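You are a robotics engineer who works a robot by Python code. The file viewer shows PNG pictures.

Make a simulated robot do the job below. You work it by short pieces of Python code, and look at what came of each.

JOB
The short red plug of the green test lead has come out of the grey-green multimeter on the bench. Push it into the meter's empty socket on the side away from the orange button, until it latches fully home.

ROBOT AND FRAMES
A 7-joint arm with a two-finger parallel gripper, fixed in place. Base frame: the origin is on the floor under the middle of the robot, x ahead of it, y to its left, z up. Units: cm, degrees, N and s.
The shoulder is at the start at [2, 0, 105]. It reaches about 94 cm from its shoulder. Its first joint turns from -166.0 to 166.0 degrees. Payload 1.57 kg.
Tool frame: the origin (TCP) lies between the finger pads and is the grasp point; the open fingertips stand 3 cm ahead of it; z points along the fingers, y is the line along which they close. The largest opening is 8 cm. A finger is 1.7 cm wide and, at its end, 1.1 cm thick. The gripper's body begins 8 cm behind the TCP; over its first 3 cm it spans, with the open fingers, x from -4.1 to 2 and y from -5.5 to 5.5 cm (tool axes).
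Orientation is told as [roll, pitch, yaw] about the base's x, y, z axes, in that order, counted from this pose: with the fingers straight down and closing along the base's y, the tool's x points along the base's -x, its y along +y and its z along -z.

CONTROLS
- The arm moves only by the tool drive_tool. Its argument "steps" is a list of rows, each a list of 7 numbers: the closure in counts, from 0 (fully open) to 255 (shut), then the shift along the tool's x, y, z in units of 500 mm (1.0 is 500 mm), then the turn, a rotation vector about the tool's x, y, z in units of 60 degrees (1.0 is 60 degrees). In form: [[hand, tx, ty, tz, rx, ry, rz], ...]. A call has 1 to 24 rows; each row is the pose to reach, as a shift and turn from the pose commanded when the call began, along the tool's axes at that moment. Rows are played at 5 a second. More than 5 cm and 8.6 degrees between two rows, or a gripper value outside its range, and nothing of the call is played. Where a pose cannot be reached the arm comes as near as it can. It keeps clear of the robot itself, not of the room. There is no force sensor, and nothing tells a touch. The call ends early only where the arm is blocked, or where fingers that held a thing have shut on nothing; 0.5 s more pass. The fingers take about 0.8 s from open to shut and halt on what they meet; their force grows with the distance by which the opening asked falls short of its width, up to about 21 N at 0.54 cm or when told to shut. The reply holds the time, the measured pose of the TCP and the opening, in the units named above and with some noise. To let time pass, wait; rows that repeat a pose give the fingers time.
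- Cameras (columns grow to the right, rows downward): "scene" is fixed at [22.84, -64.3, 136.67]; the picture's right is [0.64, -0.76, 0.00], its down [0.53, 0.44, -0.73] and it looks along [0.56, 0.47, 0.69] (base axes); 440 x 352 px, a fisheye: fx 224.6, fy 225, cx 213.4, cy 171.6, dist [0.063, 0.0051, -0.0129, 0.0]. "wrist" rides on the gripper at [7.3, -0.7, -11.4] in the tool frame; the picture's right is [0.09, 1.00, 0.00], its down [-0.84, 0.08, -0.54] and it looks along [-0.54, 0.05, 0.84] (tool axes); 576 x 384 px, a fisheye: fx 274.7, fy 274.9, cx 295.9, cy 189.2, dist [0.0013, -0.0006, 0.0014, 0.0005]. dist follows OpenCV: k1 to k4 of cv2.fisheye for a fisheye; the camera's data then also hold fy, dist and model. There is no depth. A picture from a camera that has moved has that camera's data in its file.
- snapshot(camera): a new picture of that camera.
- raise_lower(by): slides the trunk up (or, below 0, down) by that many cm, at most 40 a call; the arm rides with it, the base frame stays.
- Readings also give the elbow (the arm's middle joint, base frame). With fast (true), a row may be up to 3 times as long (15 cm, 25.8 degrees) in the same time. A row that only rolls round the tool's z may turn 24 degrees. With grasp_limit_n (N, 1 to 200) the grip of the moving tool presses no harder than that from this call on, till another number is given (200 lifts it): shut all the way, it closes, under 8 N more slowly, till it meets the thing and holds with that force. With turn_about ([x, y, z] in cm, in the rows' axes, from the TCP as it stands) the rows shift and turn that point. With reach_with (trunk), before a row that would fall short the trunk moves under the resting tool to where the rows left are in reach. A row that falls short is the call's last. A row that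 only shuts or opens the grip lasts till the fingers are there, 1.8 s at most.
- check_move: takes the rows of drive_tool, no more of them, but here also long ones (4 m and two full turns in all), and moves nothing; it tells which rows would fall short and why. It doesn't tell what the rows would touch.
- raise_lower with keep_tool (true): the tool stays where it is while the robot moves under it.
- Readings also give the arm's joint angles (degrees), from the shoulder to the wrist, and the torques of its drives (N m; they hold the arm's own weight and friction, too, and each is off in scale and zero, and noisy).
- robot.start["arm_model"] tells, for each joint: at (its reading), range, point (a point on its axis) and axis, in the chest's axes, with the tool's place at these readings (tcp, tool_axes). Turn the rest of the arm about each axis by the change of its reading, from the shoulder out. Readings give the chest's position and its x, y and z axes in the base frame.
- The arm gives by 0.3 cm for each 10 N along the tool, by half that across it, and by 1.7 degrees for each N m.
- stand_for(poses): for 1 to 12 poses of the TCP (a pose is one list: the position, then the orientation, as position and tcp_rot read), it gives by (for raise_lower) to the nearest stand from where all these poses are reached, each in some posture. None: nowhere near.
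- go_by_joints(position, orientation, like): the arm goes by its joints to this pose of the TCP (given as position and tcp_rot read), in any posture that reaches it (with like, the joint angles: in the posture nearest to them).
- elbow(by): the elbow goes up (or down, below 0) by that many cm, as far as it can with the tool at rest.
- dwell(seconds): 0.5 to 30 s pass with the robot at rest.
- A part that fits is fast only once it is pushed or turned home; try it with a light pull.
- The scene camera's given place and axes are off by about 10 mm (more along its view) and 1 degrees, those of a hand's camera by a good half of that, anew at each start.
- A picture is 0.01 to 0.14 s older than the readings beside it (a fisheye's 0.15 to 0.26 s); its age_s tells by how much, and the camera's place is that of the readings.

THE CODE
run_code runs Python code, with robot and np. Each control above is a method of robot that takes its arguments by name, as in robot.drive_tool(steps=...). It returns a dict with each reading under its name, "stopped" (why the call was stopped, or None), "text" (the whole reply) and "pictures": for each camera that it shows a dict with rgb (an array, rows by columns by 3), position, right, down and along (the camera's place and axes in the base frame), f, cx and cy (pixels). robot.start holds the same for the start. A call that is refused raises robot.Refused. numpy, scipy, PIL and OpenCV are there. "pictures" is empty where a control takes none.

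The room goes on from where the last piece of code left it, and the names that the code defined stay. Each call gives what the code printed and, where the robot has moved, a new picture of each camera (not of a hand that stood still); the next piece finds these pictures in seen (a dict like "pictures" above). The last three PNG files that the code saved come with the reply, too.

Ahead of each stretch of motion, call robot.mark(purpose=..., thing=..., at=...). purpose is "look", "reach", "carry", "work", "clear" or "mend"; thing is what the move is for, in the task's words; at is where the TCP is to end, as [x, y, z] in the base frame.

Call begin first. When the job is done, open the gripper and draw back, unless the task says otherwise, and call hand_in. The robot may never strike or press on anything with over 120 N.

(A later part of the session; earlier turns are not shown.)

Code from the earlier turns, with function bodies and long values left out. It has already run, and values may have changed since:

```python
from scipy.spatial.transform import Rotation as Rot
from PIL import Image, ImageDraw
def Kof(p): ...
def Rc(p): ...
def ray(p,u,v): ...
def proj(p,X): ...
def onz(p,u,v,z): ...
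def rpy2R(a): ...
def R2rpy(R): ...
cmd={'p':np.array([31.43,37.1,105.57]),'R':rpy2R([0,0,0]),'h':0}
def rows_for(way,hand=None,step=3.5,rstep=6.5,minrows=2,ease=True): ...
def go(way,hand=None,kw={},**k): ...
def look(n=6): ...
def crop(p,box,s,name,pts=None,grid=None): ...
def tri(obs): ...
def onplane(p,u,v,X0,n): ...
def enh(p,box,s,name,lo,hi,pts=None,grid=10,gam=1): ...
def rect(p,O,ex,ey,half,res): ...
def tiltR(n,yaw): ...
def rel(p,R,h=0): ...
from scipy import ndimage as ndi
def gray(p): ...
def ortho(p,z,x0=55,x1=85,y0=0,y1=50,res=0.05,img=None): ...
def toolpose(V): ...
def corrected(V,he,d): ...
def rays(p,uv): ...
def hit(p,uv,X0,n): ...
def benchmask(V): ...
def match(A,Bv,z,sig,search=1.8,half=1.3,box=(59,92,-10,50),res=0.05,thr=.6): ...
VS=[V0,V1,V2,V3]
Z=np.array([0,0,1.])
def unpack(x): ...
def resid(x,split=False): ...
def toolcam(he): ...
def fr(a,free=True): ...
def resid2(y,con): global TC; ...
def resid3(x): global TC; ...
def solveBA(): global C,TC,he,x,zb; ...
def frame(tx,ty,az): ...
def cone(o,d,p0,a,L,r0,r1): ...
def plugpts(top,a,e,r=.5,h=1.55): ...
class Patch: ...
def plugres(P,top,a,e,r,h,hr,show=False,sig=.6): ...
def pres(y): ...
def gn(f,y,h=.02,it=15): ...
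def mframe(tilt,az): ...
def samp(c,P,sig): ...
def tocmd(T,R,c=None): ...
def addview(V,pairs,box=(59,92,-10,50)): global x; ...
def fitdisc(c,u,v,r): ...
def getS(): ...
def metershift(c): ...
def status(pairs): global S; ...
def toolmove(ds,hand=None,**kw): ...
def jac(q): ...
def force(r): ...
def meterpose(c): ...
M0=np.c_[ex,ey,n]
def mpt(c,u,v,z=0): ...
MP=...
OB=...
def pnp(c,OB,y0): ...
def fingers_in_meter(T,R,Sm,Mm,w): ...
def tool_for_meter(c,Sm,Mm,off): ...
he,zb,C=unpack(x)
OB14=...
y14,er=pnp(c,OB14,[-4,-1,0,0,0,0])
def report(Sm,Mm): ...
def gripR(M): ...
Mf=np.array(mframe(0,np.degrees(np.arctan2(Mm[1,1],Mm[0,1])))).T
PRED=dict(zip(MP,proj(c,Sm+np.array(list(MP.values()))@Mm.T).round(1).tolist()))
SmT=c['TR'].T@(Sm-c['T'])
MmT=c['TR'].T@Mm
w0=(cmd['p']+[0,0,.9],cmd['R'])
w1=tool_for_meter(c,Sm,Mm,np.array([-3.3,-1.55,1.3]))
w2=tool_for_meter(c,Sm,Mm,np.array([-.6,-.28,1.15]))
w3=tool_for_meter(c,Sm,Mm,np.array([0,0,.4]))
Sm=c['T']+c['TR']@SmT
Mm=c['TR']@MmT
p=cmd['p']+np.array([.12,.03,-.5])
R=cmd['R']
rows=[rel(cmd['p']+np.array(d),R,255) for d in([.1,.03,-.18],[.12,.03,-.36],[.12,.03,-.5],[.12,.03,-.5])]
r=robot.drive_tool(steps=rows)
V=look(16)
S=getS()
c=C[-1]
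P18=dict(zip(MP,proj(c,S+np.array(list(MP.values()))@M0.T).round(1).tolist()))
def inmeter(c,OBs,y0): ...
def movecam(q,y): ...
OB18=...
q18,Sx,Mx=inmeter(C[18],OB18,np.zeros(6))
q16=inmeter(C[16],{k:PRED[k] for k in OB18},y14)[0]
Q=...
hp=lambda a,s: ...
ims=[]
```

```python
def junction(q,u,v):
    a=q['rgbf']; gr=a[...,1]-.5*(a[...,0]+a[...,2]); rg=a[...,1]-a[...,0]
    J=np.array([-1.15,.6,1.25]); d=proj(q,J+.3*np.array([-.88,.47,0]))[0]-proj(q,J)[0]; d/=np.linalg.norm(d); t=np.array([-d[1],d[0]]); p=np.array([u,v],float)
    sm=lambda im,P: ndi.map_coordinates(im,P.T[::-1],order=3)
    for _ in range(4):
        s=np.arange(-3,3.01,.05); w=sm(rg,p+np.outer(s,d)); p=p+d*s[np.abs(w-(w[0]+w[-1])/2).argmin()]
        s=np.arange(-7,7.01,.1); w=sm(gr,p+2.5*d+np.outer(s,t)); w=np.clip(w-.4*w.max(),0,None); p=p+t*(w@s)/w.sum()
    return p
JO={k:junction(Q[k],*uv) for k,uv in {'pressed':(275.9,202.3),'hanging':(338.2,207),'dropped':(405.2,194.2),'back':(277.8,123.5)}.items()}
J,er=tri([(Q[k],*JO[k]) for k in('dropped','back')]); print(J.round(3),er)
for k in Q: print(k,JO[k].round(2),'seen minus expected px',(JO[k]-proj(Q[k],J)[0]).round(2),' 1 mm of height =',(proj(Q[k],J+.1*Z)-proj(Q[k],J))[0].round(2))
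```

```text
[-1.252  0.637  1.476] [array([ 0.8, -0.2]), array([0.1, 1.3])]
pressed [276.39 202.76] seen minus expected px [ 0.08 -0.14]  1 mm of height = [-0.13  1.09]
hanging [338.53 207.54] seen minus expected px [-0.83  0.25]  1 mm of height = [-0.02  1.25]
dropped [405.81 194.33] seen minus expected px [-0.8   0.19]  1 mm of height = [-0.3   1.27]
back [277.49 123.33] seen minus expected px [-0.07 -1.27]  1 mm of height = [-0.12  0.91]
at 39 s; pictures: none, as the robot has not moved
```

```python
p=cmd['p']+cmd['R']@np.array([0,0,-13.])
robot.mark(purpose='clear',thing='multimeter',at=[float(v) for v in p])
r=go([(p,cmd['R'])],step=2.0)
V=look(20); VS.append(V); addview(V,[(2,.07),(3,.08),(15,.07),(1,.12)]); S=getS(); c=C[-1]; ym=meterpose(c)
crop(V,(0,0,576,384),3,'a.png',grid=50)
u,v=proj(c,S)[0].astype(int); enh(V,(u-30,max(0,v-35),u+70,v+120),8,'b.png',0,230,gam=.8,pts=proj(c,S+np.array(list(MP.values()))@M0.T))
Image.fromarray(np.clip(np.hstack([ortho(q,zb+.4,52,105,-15,50,res=.07) for q in (C[1],c)]),0,255).astype(np.uint8)).save('c.png')
```

```text
9 rows; stopped: None
time_s: 41.5
position: [64.69, 13.13, 92.78]
tcp_rot: [0.0, -19.7, 24.4]
gripper_width: 7.99
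joint angles: [-5.7, 39.7, 6.5, 84.5, 1.0, 36.9, -15.0]
joint torques: [-0.28, -16.33, 0.93, -7.71, 0.15, -0.27, 0.01]
elbow: [27.66, 3.04, 130.34]
joints allow a turn about the tool's z of: [220.0, -190.0]
trunk travel left (down, up): [-6.5, 5.0]
chest position: [0.01, -0.13, 104.99]
chest axes: [[1.0, 0.0, 0.0], [0.0, 1.0, 0.0], [0.0, 0.0, 1.0]]
cmd [64.79 12.98 92.71] [  0.1 -19.7  24.3]
2 19 185
3 19 109
15 19 217
1 19 50
BA 2819 [-0.2   0.58  1.42 -0.42  0.27 -0.12] 74.61
[[-0.31  0.27  0.49  0.16  0.26 -0.  ]
 [-0.08  0.17  0.07  0.06  0.25 -0.01]
 [-0.54  0.3   0.47  0.07  0.22 -0.01]
 [ 0.37 -0.05  0.12  0.13  0.03  0.04]
 [ 0.15  0.05  0.12  0.14  0.09  0.01]
 [ 0.1  -0.1   0.07  0.08  0.02  0.03]
 [ 0.11  0.06 -0.17  0.08  0.05 -0.03]
 [-0.01 -0.01 -0.02  0.15  0.    0.03]
 [-0.11 -0.19  0.07  0.09 -0.03 -0.06]
 [ 0.09 -0.05 -0.05  0.08 -0.09 -0.09]
 [ 0.1  -0.05 -0.05  0.08 -0.05 -0.08]
 [ 0.05 -0.1  -0.26  0.12  0.09 -0.04]
 [ 0.1  -0.04 -0.25  0.08  0.06 -0.05]
 [ 0.05 -0.12 -0.07  0.19  0.    0.04]
 [-0.07 -0.22  0.08  0.05  0.06  0.02]
 [ 0.09  0.07 -0.03  0.09  0.04  0.51]
 [ 0.13  0.07 -0.03  0.02 -0.   -0.01]
 [-0.13  0.   -0.07  0.15  0.09 -0.03]
 [-0.15 -0.08 -0.18  0.42  0.23 -0.1 ]
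 [ 0.04  0.01 -0.31  0.13  0.06  0.05]]
meter moved (ex,ey,n) [-0.07  0.11 -0.13] turn [-1.5 -0.8 -1.4] rms 0.31 socket now in tool [ 4.34 -1.7  14.  ]
at 42 s; pictures: scene, wrist, a.png, b.png, c.png
```

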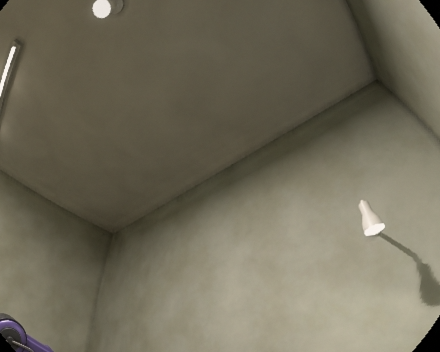

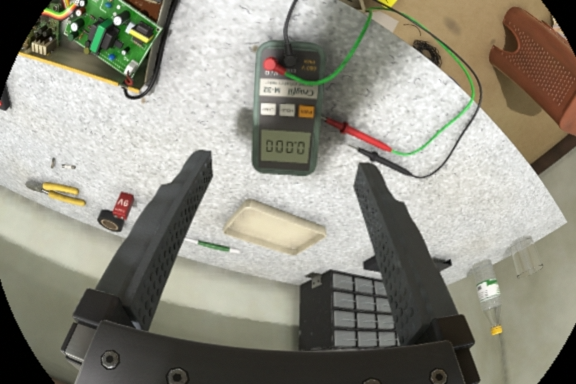

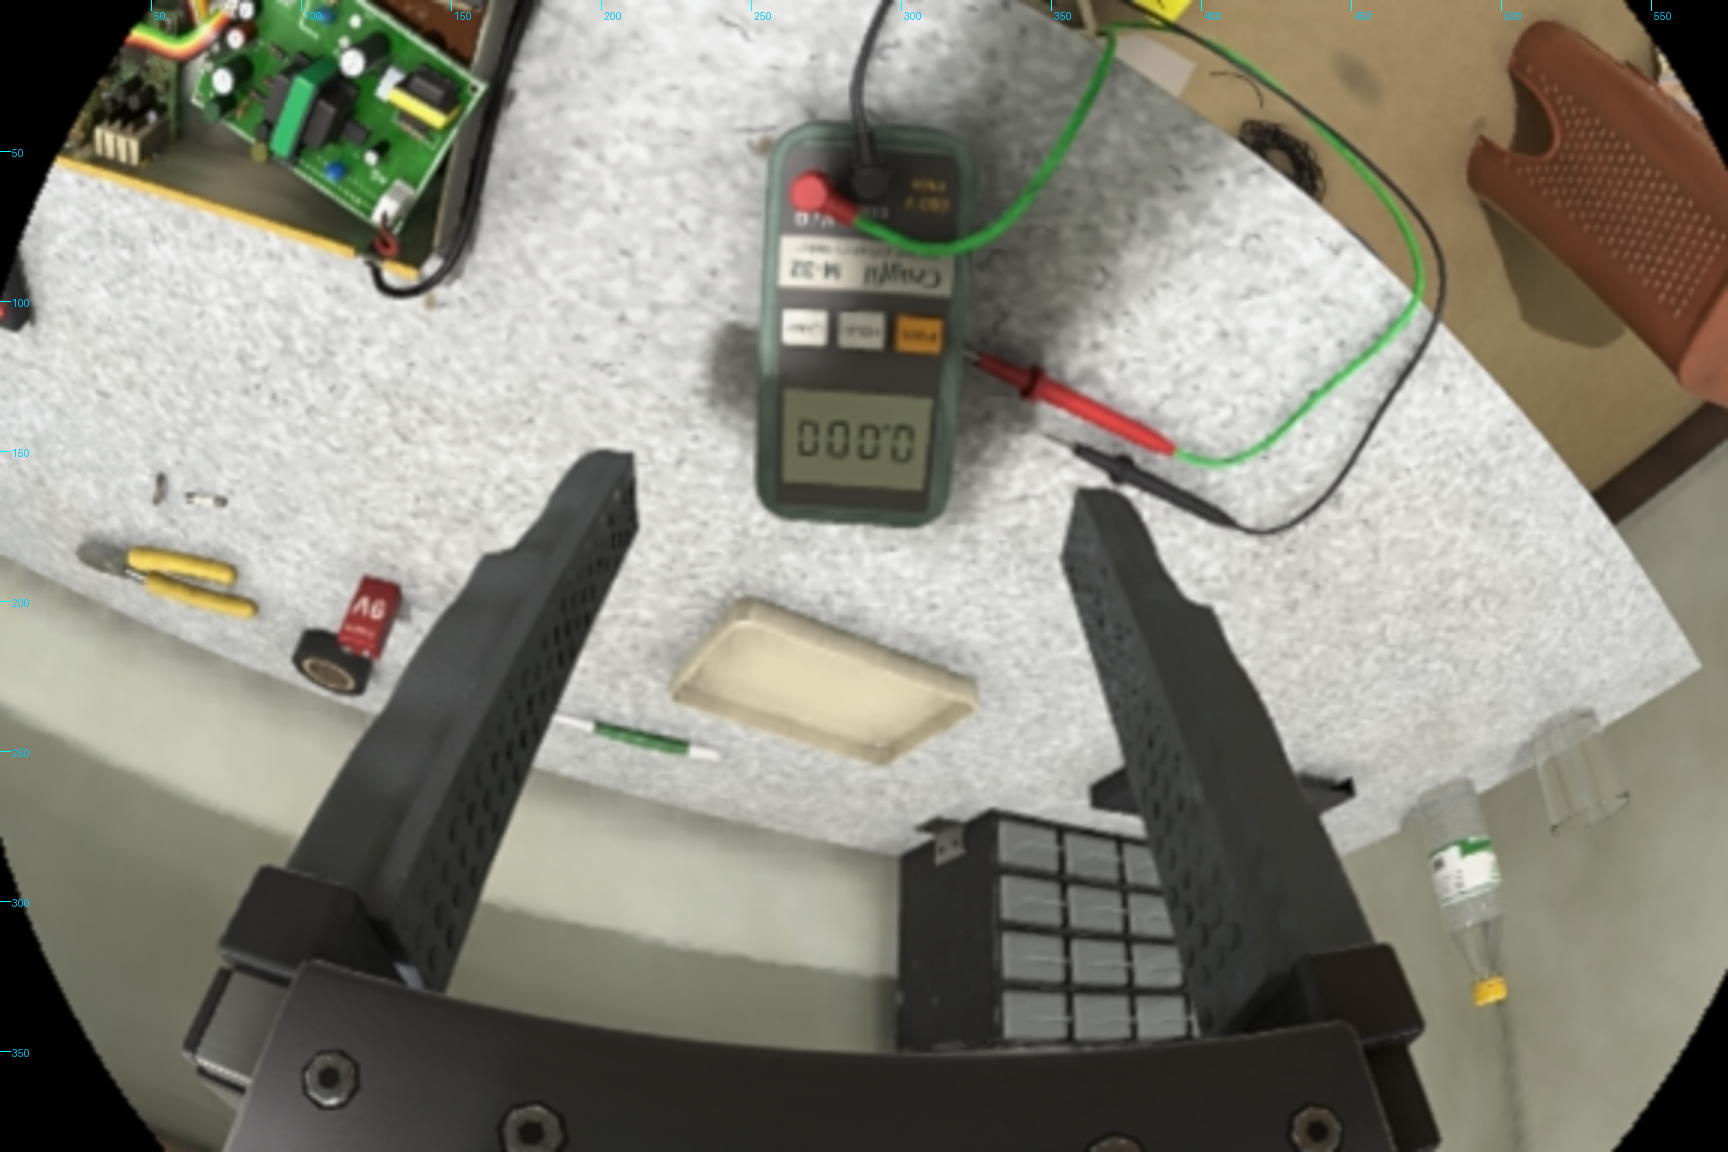

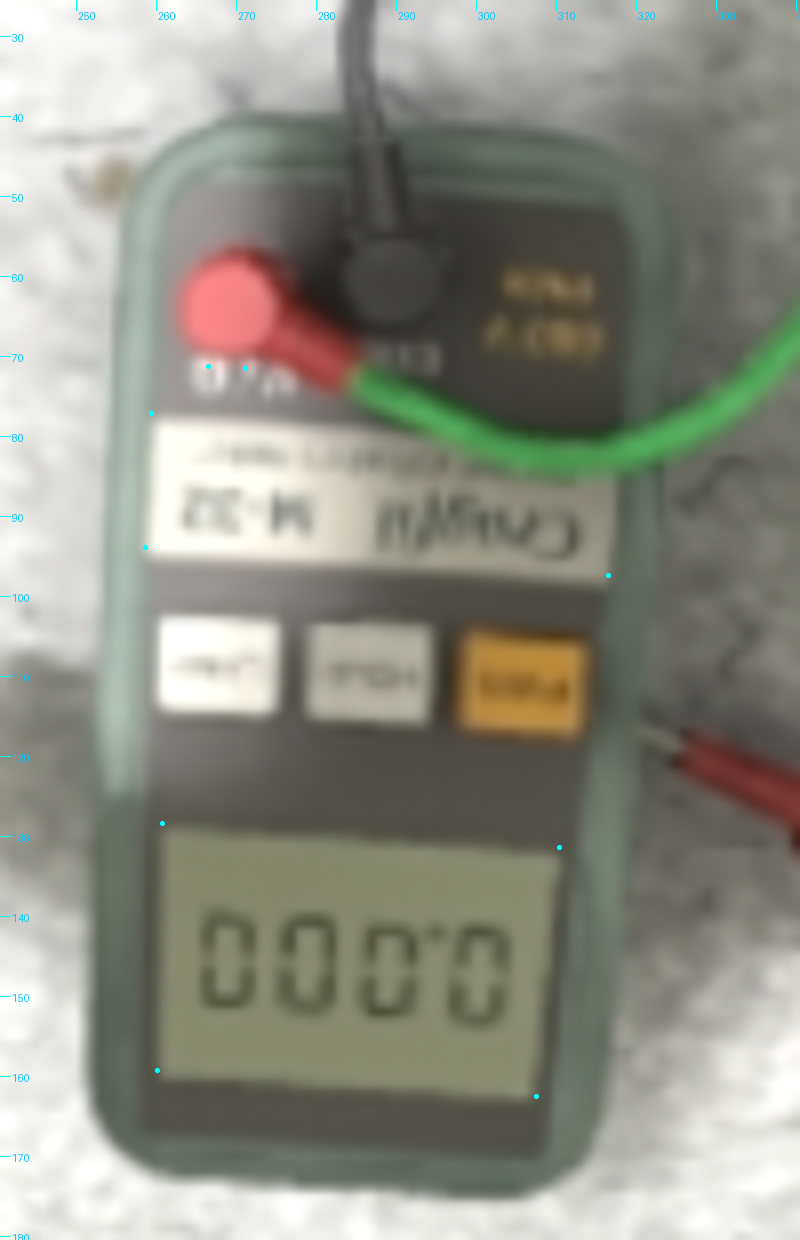

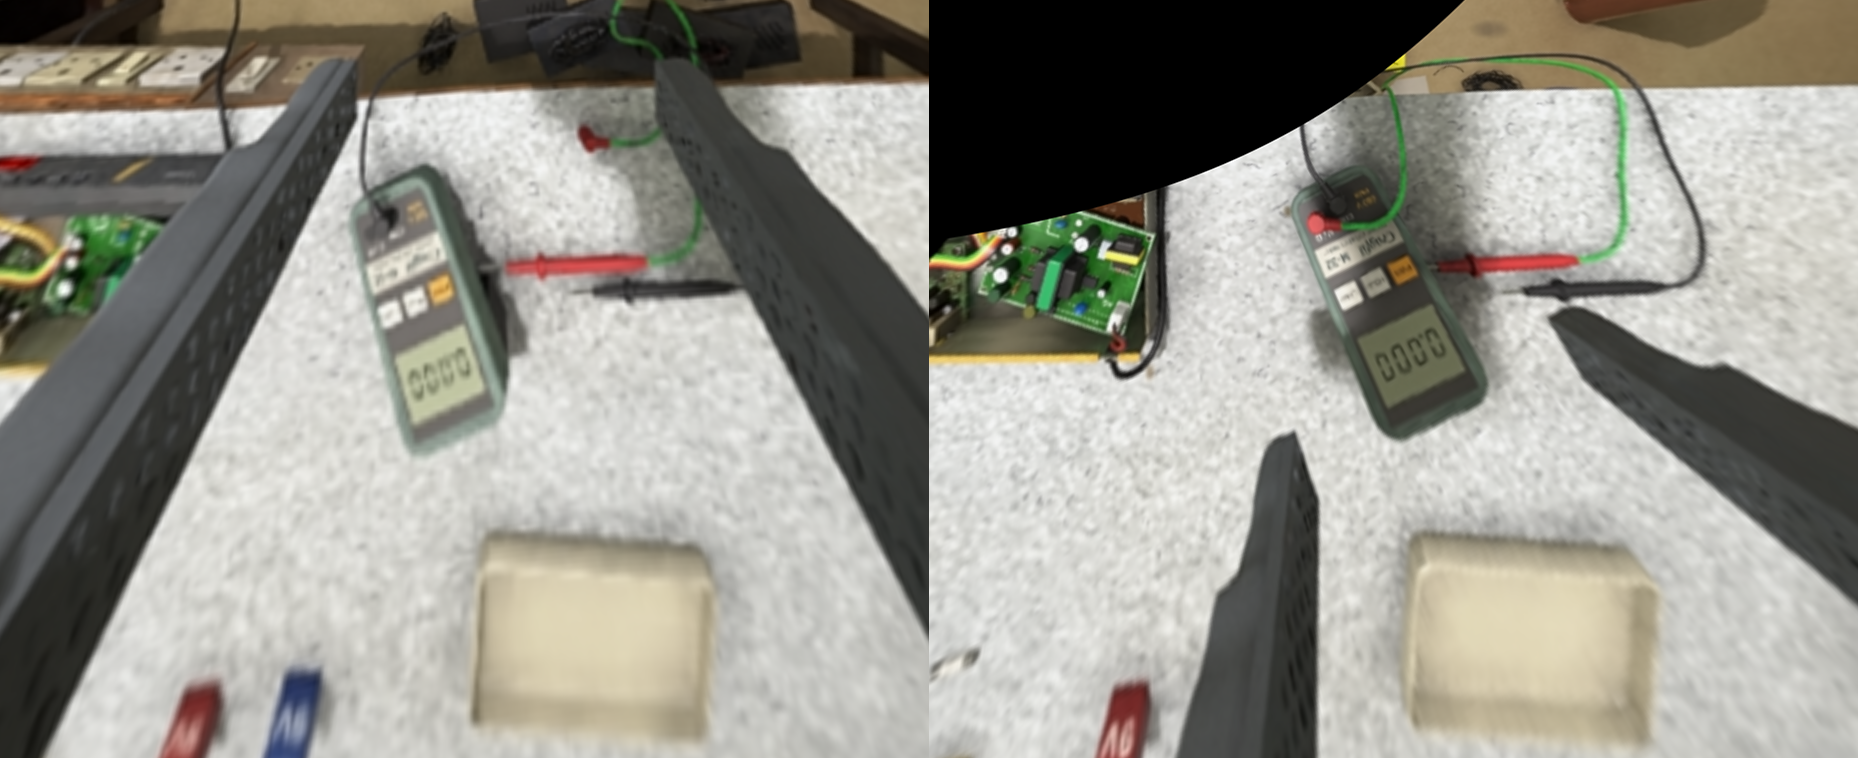

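Request:
hand_in()

```text
Handed in.
```

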